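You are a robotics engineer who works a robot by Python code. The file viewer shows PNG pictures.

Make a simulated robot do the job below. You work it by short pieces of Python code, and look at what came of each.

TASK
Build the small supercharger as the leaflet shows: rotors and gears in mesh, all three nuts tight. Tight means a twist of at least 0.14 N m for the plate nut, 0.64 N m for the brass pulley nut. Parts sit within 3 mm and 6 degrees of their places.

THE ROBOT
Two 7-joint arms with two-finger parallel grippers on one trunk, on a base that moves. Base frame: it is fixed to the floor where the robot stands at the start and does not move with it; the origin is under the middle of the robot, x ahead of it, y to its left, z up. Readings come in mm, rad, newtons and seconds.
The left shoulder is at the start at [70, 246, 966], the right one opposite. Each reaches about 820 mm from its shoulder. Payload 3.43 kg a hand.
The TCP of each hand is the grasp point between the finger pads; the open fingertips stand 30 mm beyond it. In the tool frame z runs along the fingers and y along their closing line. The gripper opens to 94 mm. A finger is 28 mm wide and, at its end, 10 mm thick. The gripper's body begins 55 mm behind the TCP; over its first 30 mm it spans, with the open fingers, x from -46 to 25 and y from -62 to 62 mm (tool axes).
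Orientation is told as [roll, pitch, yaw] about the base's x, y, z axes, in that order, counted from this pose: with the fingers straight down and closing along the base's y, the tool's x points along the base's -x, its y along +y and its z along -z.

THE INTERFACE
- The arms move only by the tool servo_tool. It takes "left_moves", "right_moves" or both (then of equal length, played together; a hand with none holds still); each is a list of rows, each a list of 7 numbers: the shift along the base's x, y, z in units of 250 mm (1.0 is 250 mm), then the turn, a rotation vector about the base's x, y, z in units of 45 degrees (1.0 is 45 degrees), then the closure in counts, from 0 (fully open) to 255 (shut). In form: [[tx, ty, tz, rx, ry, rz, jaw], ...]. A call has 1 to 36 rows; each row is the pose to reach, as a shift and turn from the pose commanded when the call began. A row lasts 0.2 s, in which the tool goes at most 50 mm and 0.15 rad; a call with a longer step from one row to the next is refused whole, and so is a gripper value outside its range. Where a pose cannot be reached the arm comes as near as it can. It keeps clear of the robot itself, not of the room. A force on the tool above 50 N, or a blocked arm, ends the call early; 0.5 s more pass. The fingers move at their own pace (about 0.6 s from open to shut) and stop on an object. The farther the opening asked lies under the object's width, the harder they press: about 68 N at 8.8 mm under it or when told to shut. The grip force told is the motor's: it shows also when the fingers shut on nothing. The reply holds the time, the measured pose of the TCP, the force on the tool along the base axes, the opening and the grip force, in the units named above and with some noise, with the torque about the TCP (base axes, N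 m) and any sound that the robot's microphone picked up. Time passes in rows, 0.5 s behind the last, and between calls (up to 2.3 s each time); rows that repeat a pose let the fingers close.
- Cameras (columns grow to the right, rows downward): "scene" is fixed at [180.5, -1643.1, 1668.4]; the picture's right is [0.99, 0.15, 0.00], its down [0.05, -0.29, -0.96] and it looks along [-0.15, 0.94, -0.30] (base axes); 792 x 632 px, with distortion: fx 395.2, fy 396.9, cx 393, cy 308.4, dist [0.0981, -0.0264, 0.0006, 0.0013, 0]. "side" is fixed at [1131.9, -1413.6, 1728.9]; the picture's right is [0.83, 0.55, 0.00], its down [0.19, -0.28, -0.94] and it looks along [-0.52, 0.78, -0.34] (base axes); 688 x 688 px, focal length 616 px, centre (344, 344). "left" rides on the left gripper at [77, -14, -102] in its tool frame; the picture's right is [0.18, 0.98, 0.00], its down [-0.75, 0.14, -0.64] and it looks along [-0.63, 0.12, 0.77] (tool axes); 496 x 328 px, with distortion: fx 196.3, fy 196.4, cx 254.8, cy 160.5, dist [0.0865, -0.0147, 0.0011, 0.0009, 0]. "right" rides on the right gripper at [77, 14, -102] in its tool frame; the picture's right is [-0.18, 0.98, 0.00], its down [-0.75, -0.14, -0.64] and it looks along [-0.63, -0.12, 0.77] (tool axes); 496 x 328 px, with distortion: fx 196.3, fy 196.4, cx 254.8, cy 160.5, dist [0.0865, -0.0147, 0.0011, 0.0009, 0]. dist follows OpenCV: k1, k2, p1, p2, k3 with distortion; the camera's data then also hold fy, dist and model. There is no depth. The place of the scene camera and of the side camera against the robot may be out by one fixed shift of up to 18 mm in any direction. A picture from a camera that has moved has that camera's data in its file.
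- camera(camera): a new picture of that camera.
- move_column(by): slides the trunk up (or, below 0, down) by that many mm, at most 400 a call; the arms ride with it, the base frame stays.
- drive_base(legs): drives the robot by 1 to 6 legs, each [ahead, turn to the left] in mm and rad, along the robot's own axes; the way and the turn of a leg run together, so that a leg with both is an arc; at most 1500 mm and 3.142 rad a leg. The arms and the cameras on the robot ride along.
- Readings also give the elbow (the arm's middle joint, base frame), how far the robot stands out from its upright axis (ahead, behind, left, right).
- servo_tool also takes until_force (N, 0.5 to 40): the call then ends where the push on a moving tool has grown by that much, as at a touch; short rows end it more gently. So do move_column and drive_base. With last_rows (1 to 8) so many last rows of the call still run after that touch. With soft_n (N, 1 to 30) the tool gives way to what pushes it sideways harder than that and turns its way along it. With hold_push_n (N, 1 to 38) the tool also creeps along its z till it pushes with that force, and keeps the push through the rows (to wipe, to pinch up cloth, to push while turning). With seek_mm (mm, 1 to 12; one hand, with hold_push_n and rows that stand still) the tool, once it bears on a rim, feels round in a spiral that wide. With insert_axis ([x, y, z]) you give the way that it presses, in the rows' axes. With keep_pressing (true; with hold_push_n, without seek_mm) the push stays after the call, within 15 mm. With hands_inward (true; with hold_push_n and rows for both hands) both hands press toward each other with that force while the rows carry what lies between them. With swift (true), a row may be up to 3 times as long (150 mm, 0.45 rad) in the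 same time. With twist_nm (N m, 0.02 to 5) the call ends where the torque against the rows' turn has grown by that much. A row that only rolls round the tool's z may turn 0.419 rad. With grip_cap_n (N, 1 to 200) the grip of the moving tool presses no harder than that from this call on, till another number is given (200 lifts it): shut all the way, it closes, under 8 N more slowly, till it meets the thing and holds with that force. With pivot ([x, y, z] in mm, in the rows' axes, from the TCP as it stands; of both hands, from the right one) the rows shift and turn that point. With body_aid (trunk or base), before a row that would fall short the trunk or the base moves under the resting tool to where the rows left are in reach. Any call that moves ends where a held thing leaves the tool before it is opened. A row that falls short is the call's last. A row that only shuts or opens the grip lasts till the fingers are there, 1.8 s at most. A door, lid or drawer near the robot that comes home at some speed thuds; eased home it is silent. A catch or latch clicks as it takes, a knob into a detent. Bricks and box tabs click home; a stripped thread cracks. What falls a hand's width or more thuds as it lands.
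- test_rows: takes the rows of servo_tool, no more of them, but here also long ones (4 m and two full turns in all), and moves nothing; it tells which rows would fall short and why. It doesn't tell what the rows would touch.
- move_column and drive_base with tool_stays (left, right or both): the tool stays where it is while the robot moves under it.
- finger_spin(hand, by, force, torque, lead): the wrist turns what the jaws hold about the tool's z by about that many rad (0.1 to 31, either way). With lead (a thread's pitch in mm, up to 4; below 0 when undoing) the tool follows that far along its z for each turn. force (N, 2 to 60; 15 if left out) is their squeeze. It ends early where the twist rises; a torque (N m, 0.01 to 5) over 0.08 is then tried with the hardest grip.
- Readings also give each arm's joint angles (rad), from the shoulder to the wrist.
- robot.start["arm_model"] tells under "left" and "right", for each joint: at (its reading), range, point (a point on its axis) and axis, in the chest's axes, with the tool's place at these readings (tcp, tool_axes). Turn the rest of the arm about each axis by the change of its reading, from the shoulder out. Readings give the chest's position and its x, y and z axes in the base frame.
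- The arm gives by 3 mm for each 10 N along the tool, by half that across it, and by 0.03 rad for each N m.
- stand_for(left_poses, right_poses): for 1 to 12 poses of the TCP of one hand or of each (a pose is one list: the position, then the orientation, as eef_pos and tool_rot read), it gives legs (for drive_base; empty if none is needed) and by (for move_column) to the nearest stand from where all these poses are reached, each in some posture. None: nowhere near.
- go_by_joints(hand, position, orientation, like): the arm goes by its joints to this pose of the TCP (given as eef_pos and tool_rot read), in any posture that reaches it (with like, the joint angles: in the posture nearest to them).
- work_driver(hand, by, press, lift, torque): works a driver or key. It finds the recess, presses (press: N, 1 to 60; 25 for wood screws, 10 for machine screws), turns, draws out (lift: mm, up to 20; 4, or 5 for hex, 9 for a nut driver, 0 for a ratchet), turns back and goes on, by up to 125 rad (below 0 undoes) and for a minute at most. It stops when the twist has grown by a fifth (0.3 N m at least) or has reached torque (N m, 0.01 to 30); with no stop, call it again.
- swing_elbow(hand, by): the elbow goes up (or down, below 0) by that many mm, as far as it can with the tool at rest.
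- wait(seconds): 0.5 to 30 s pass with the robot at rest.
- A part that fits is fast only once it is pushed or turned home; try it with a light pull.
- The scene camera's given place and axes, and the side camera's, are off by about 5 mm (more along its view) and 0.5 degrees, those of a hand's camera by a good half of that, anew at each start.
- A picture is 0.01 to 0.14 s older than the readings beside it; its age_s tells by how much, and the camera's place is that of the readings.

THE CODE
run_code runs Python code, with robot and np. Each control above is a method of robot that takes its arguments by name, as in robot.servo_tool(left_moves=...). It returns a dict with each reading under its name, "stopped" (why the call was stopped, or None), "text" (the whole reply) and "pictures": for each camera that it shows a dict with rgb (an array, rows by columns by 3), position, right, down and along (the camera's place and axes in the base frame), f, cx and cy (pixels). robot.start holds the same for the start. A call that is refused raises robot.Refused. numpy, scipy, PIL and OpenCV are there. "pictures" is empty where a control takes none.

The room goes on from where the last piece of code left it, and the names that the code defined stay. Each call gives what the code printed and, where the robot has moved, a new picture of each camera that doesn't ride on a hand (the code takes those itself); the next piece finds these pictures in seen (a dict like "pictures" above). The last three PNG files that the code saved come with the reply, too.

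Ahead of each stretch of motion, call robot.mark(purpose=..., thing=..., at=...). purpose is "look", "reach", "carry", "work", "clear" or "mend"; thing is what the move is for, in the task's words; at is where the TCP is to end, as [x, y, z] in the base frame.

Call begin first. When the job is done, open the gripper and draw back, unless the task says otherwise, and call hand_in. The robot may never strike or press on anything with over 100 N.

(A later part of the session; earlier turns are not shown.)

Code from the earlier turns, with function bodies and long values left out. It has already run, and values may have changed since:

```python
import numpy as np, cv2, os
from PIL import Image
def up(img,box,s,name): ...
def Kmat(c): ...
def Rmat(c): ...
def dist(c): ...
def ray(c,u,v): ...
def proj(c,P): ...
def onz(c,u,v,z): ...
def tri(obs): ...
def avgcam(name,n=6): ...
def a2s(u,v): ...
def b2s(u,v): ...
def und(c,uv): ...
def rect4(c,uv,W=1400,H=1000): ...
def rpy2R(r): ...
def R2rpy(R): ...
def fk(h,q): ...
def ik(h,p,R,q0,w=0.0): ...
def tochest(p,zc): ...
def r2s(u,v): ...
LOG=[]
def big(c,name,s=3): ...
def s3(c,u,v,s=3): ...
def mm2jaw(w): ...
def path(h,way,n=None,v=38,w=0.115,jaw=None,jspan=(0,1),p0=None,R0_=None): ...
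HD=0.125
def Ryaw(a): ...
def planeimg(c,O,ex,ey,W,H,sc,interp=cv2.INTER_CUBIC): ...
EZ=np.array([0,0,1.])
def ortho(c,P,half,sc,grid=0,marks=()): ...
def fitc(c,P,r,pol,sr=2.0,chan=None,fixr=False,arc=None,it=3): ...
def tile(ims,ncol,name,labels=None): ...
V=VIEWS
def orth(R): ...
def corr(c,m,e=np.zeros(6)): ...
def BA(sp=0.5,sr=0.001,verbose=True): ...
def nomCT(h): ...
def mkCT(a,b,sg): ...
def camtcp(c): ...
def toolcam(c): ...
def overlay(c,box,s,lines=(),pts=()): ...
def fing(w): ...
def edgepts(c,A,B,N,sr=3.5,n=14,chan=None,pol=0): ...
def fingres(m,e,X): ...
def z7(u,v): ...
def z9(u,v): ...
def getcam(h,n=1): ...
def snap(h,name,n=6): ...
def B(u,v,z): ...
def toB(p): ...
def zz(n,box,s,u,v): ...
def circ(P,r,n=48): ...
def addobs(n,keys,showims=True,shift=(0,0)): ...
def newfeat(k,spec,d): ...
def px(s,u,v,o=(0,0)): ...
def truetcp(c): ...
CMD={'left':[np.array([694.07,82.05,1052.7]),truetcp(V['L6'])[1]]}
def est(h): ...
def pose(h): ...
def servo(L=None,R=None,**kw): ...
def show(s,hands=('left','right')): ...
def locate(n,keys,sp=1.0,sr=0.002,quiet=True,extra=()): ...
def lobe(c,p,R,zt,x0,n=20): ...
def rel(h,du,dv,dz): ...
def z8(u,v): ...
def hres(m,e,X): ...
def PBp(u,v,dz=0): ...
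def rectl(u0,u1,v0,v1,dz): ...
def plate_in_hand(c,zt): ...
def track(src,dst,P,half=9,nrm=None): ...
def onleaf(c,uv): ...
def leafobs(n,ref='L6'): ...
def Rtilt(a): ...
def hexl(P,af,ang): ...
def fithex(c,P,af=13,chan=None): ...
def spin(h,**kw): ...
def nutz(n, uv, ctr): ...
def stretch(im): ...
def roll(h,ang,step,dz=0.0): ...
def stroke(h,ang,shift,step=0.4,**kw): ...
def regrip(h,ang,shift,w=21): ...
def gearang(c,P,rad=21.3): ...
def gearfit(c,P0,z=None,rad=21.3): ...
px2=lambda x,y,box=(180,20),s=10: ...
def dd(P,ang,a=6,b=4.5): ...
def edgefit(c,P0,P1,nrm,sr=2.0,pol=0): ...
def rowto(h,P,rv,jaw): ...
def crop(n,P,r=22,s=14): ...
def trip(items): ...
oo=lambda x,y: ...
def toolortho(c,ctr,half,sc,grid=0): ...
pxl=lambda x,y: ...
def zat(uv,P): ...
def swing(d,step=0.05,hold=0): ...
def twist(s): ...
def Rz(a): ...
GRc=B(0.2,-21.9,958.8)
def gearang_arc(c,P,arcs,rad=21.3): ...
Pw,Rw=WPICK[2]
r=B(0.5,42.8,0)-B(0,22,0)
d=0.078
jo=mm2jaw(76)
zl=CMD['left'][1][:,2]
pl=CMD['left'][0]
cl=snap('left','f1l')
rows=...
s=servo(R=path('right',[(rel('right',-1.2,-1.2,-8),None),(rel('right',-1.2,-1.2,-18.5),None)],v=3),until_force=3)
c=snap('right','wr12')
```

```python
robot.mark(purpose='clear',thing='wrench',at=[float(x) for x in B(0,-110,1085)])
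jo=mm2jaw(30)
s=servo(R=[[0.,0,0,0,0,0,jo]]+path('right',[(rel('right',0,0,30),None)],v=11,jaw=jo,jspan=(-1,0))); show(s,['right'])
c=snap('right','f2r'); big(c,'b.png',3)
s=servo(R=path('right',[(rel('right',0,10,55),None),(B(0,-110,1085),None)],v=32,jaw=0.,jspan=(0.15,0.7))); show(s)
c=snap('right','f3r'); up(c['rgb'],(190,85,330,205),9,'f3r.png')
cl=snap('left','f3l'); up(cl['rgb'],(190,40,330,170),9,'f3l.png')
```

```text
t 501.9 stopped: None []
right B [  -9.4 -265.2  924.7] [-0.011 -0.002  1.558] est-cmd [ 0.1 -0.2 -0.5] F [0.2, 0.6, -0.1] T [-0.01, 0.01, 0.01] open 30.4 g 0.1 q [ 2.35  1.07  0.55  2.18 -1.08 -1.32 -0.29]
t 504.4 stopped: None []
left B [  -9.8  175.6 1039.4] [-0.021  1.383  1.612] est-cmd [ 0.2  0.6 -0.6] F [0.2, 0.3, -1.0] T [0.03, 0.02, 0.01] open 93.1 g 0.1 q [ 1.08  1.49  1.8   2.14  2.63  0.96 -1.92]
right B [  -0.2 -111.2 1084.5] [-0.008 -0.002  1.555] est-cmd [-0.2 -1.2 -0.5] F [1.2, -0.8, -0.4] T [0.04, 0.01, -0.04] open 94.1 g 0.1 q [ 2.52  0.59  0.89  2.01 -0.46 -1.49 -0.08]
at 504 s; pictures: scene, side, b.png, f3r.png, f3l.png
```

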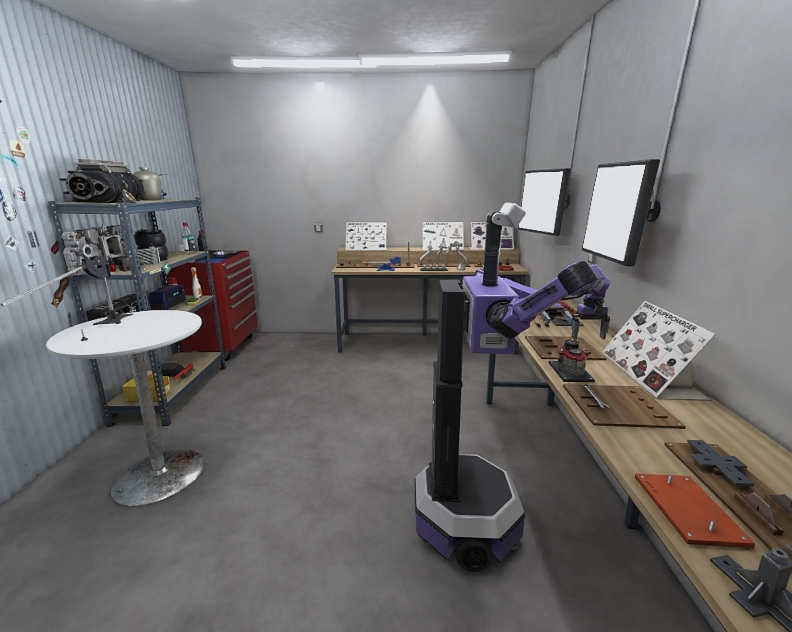

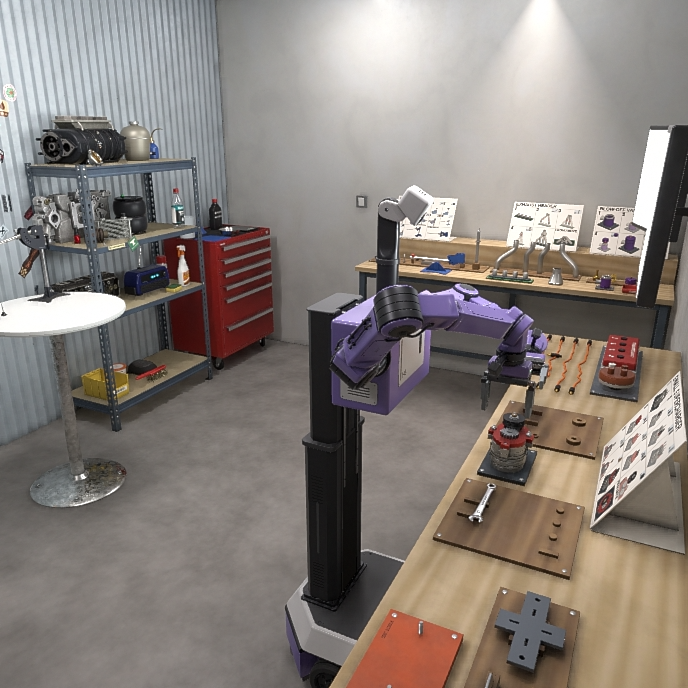

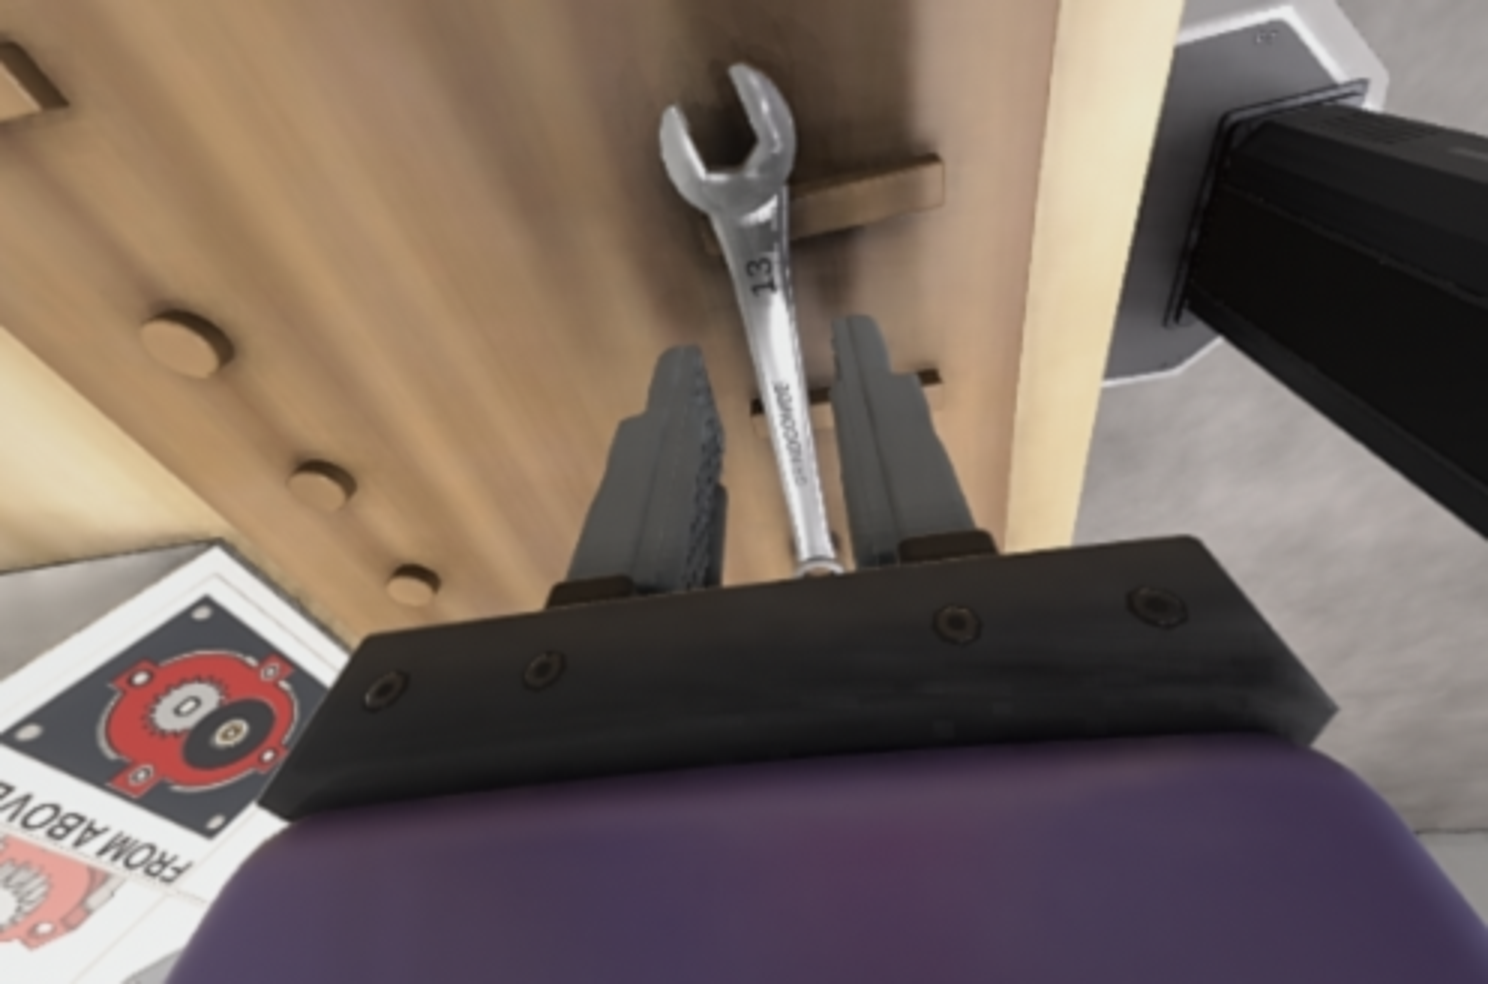

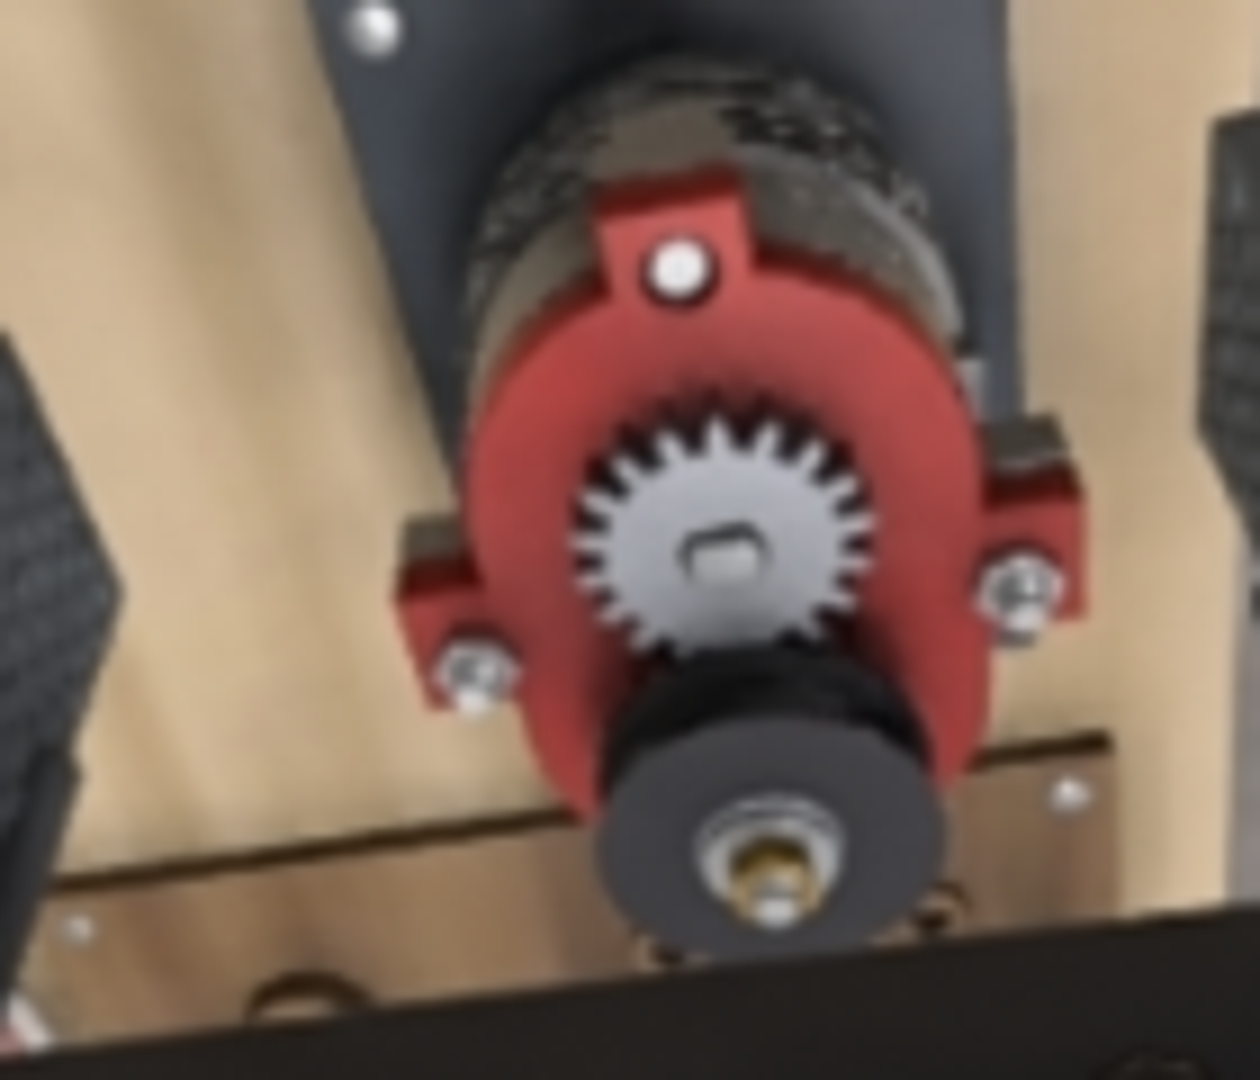

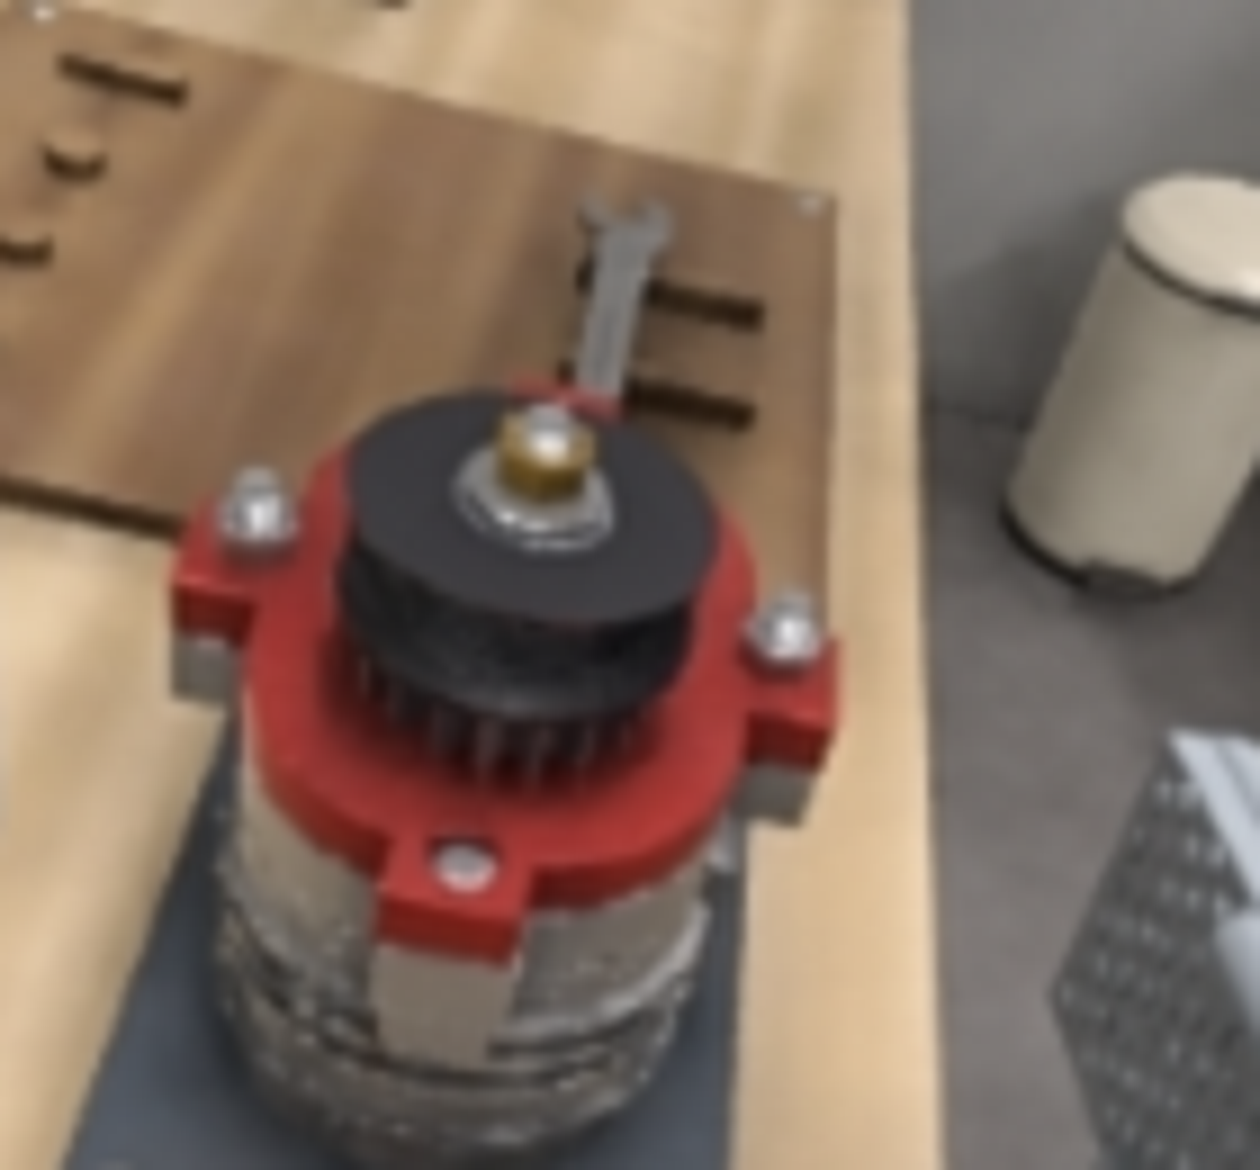

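```python
p,R=locate('f3r',['dwR','b_fR','b_nR'])
c=V['f3r']
print('right gear angle',round(gearang_arc(c,GRc,[(-180,0)]),1))
for nm,P,r,pol in [('pulley',B(0,22,981.2),28.7,0),('washer',B(0,22,983.9),11,1)]:
    q,r2,res=fitc(c,P,r,pol,sr=1.5,fixr=True); print(nm,toB(q).round(1),round(res,2))
pl,Rl=locate('f3l',['dwL','studN','studF'])
cl=V['f3l']
L=[[B(24*np.cos(a),22+24*np.sin(a),947),B(24*np.cos(a),22+24*np.sin(a),952)] for a in np.radians([50,70,90,110,130])]+[circ(B(0,22,981.2),28.7),circ(B(0,22,983.9),11)]
Image.fromarray(overlay(cl,(205,75,290,145),14,L)).save('ov.png')
other=set()
for s_ in LOG:
    for l in s_['text'].split('\n'):
        if l and not l.startswith(('left','right','t:','trunk','robot x','stands','chest','stopped')): other.add((s_['t'],l[:140]))
print(sorted(other))
print('largest force read',max(np.linalg.norm(s_[h+'_wrist_force']) for s_ in LOG for h in ('left','right') if h+'_wrist_force' in s_))
```

```text
f3r TCP B [   0.46 -111.59 1084.54] [-0.0089 -0.0007  1.5533] vs cmd [ 0.46 -1.59 -0.46] [('dwR', 5.2, [-0.1, 0.0]), ('b_fR', 4.5, [0.1, -0.1]), ('b_nR', 4.6, [0.2, -0.1])]
right gear angle 3.9
pulley [  0.8  21.9 981.2] 0.33
washer [  1.   23.5 983.9] 0.25
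f3l TCP B [ -11.16  174.06 1038.24] [-0.0239  1.3808  1.6094] vs cmd [-1.16 -0.94 -1.76] [('dwL', 5.0, [0.2, -0.3]), ('studN', 2.6, [-0.1, 0.1]), ('studF', 2.6, [-0.3, 0.5])]
[(145.6, 'fingers rolled: 12.601'), (145.6, 'strokes: 6'), (220.5, 'fingers rolled: 15.882'), (220.5, 'strokes: 6'), (253.7, 'fingers rolled: 9.006'), (253.7, 'strokes: 4')]
largest force read 9.101098834756165
at 504 s; pictures: ov.png
```

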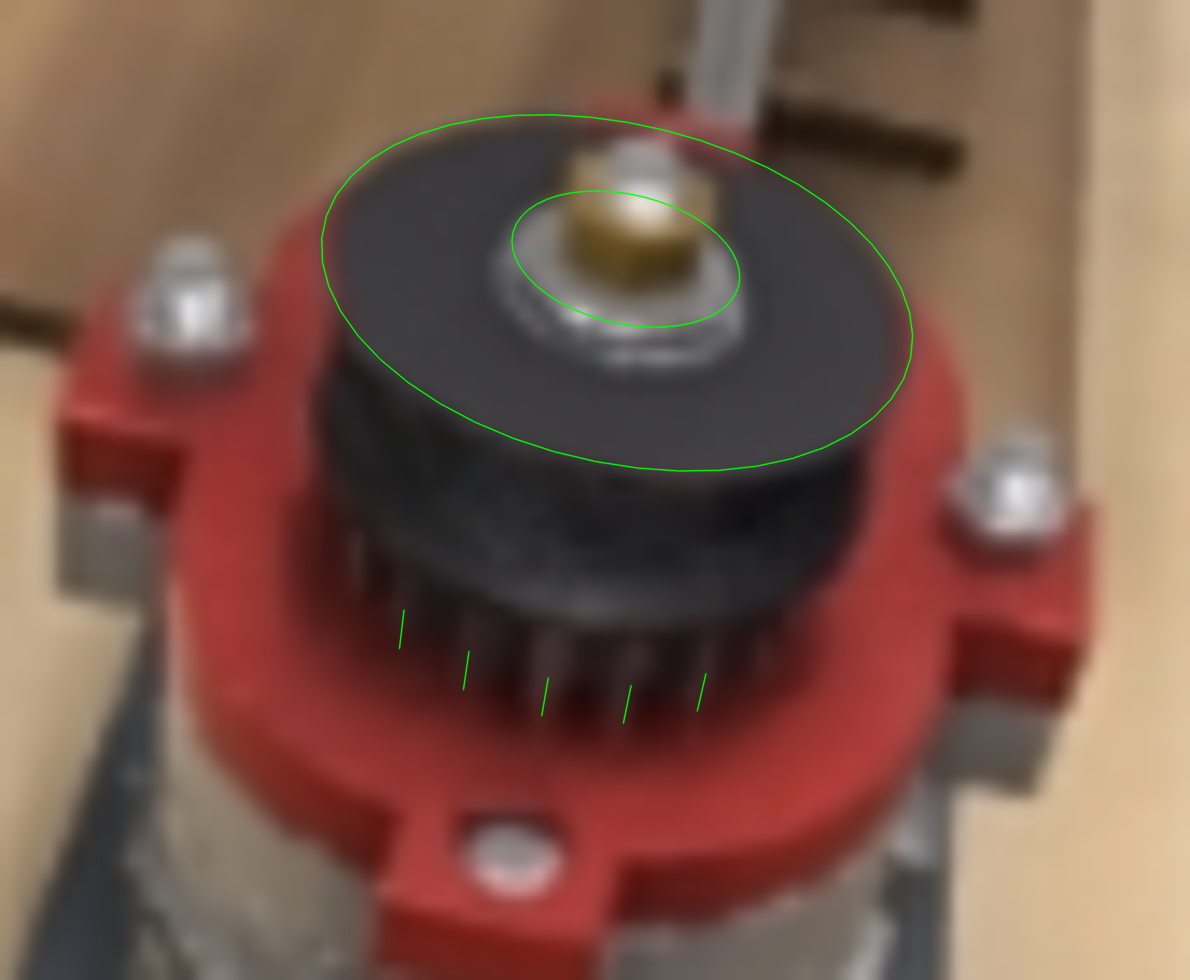

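Request:
hand_in()

```text
Handed in.
```

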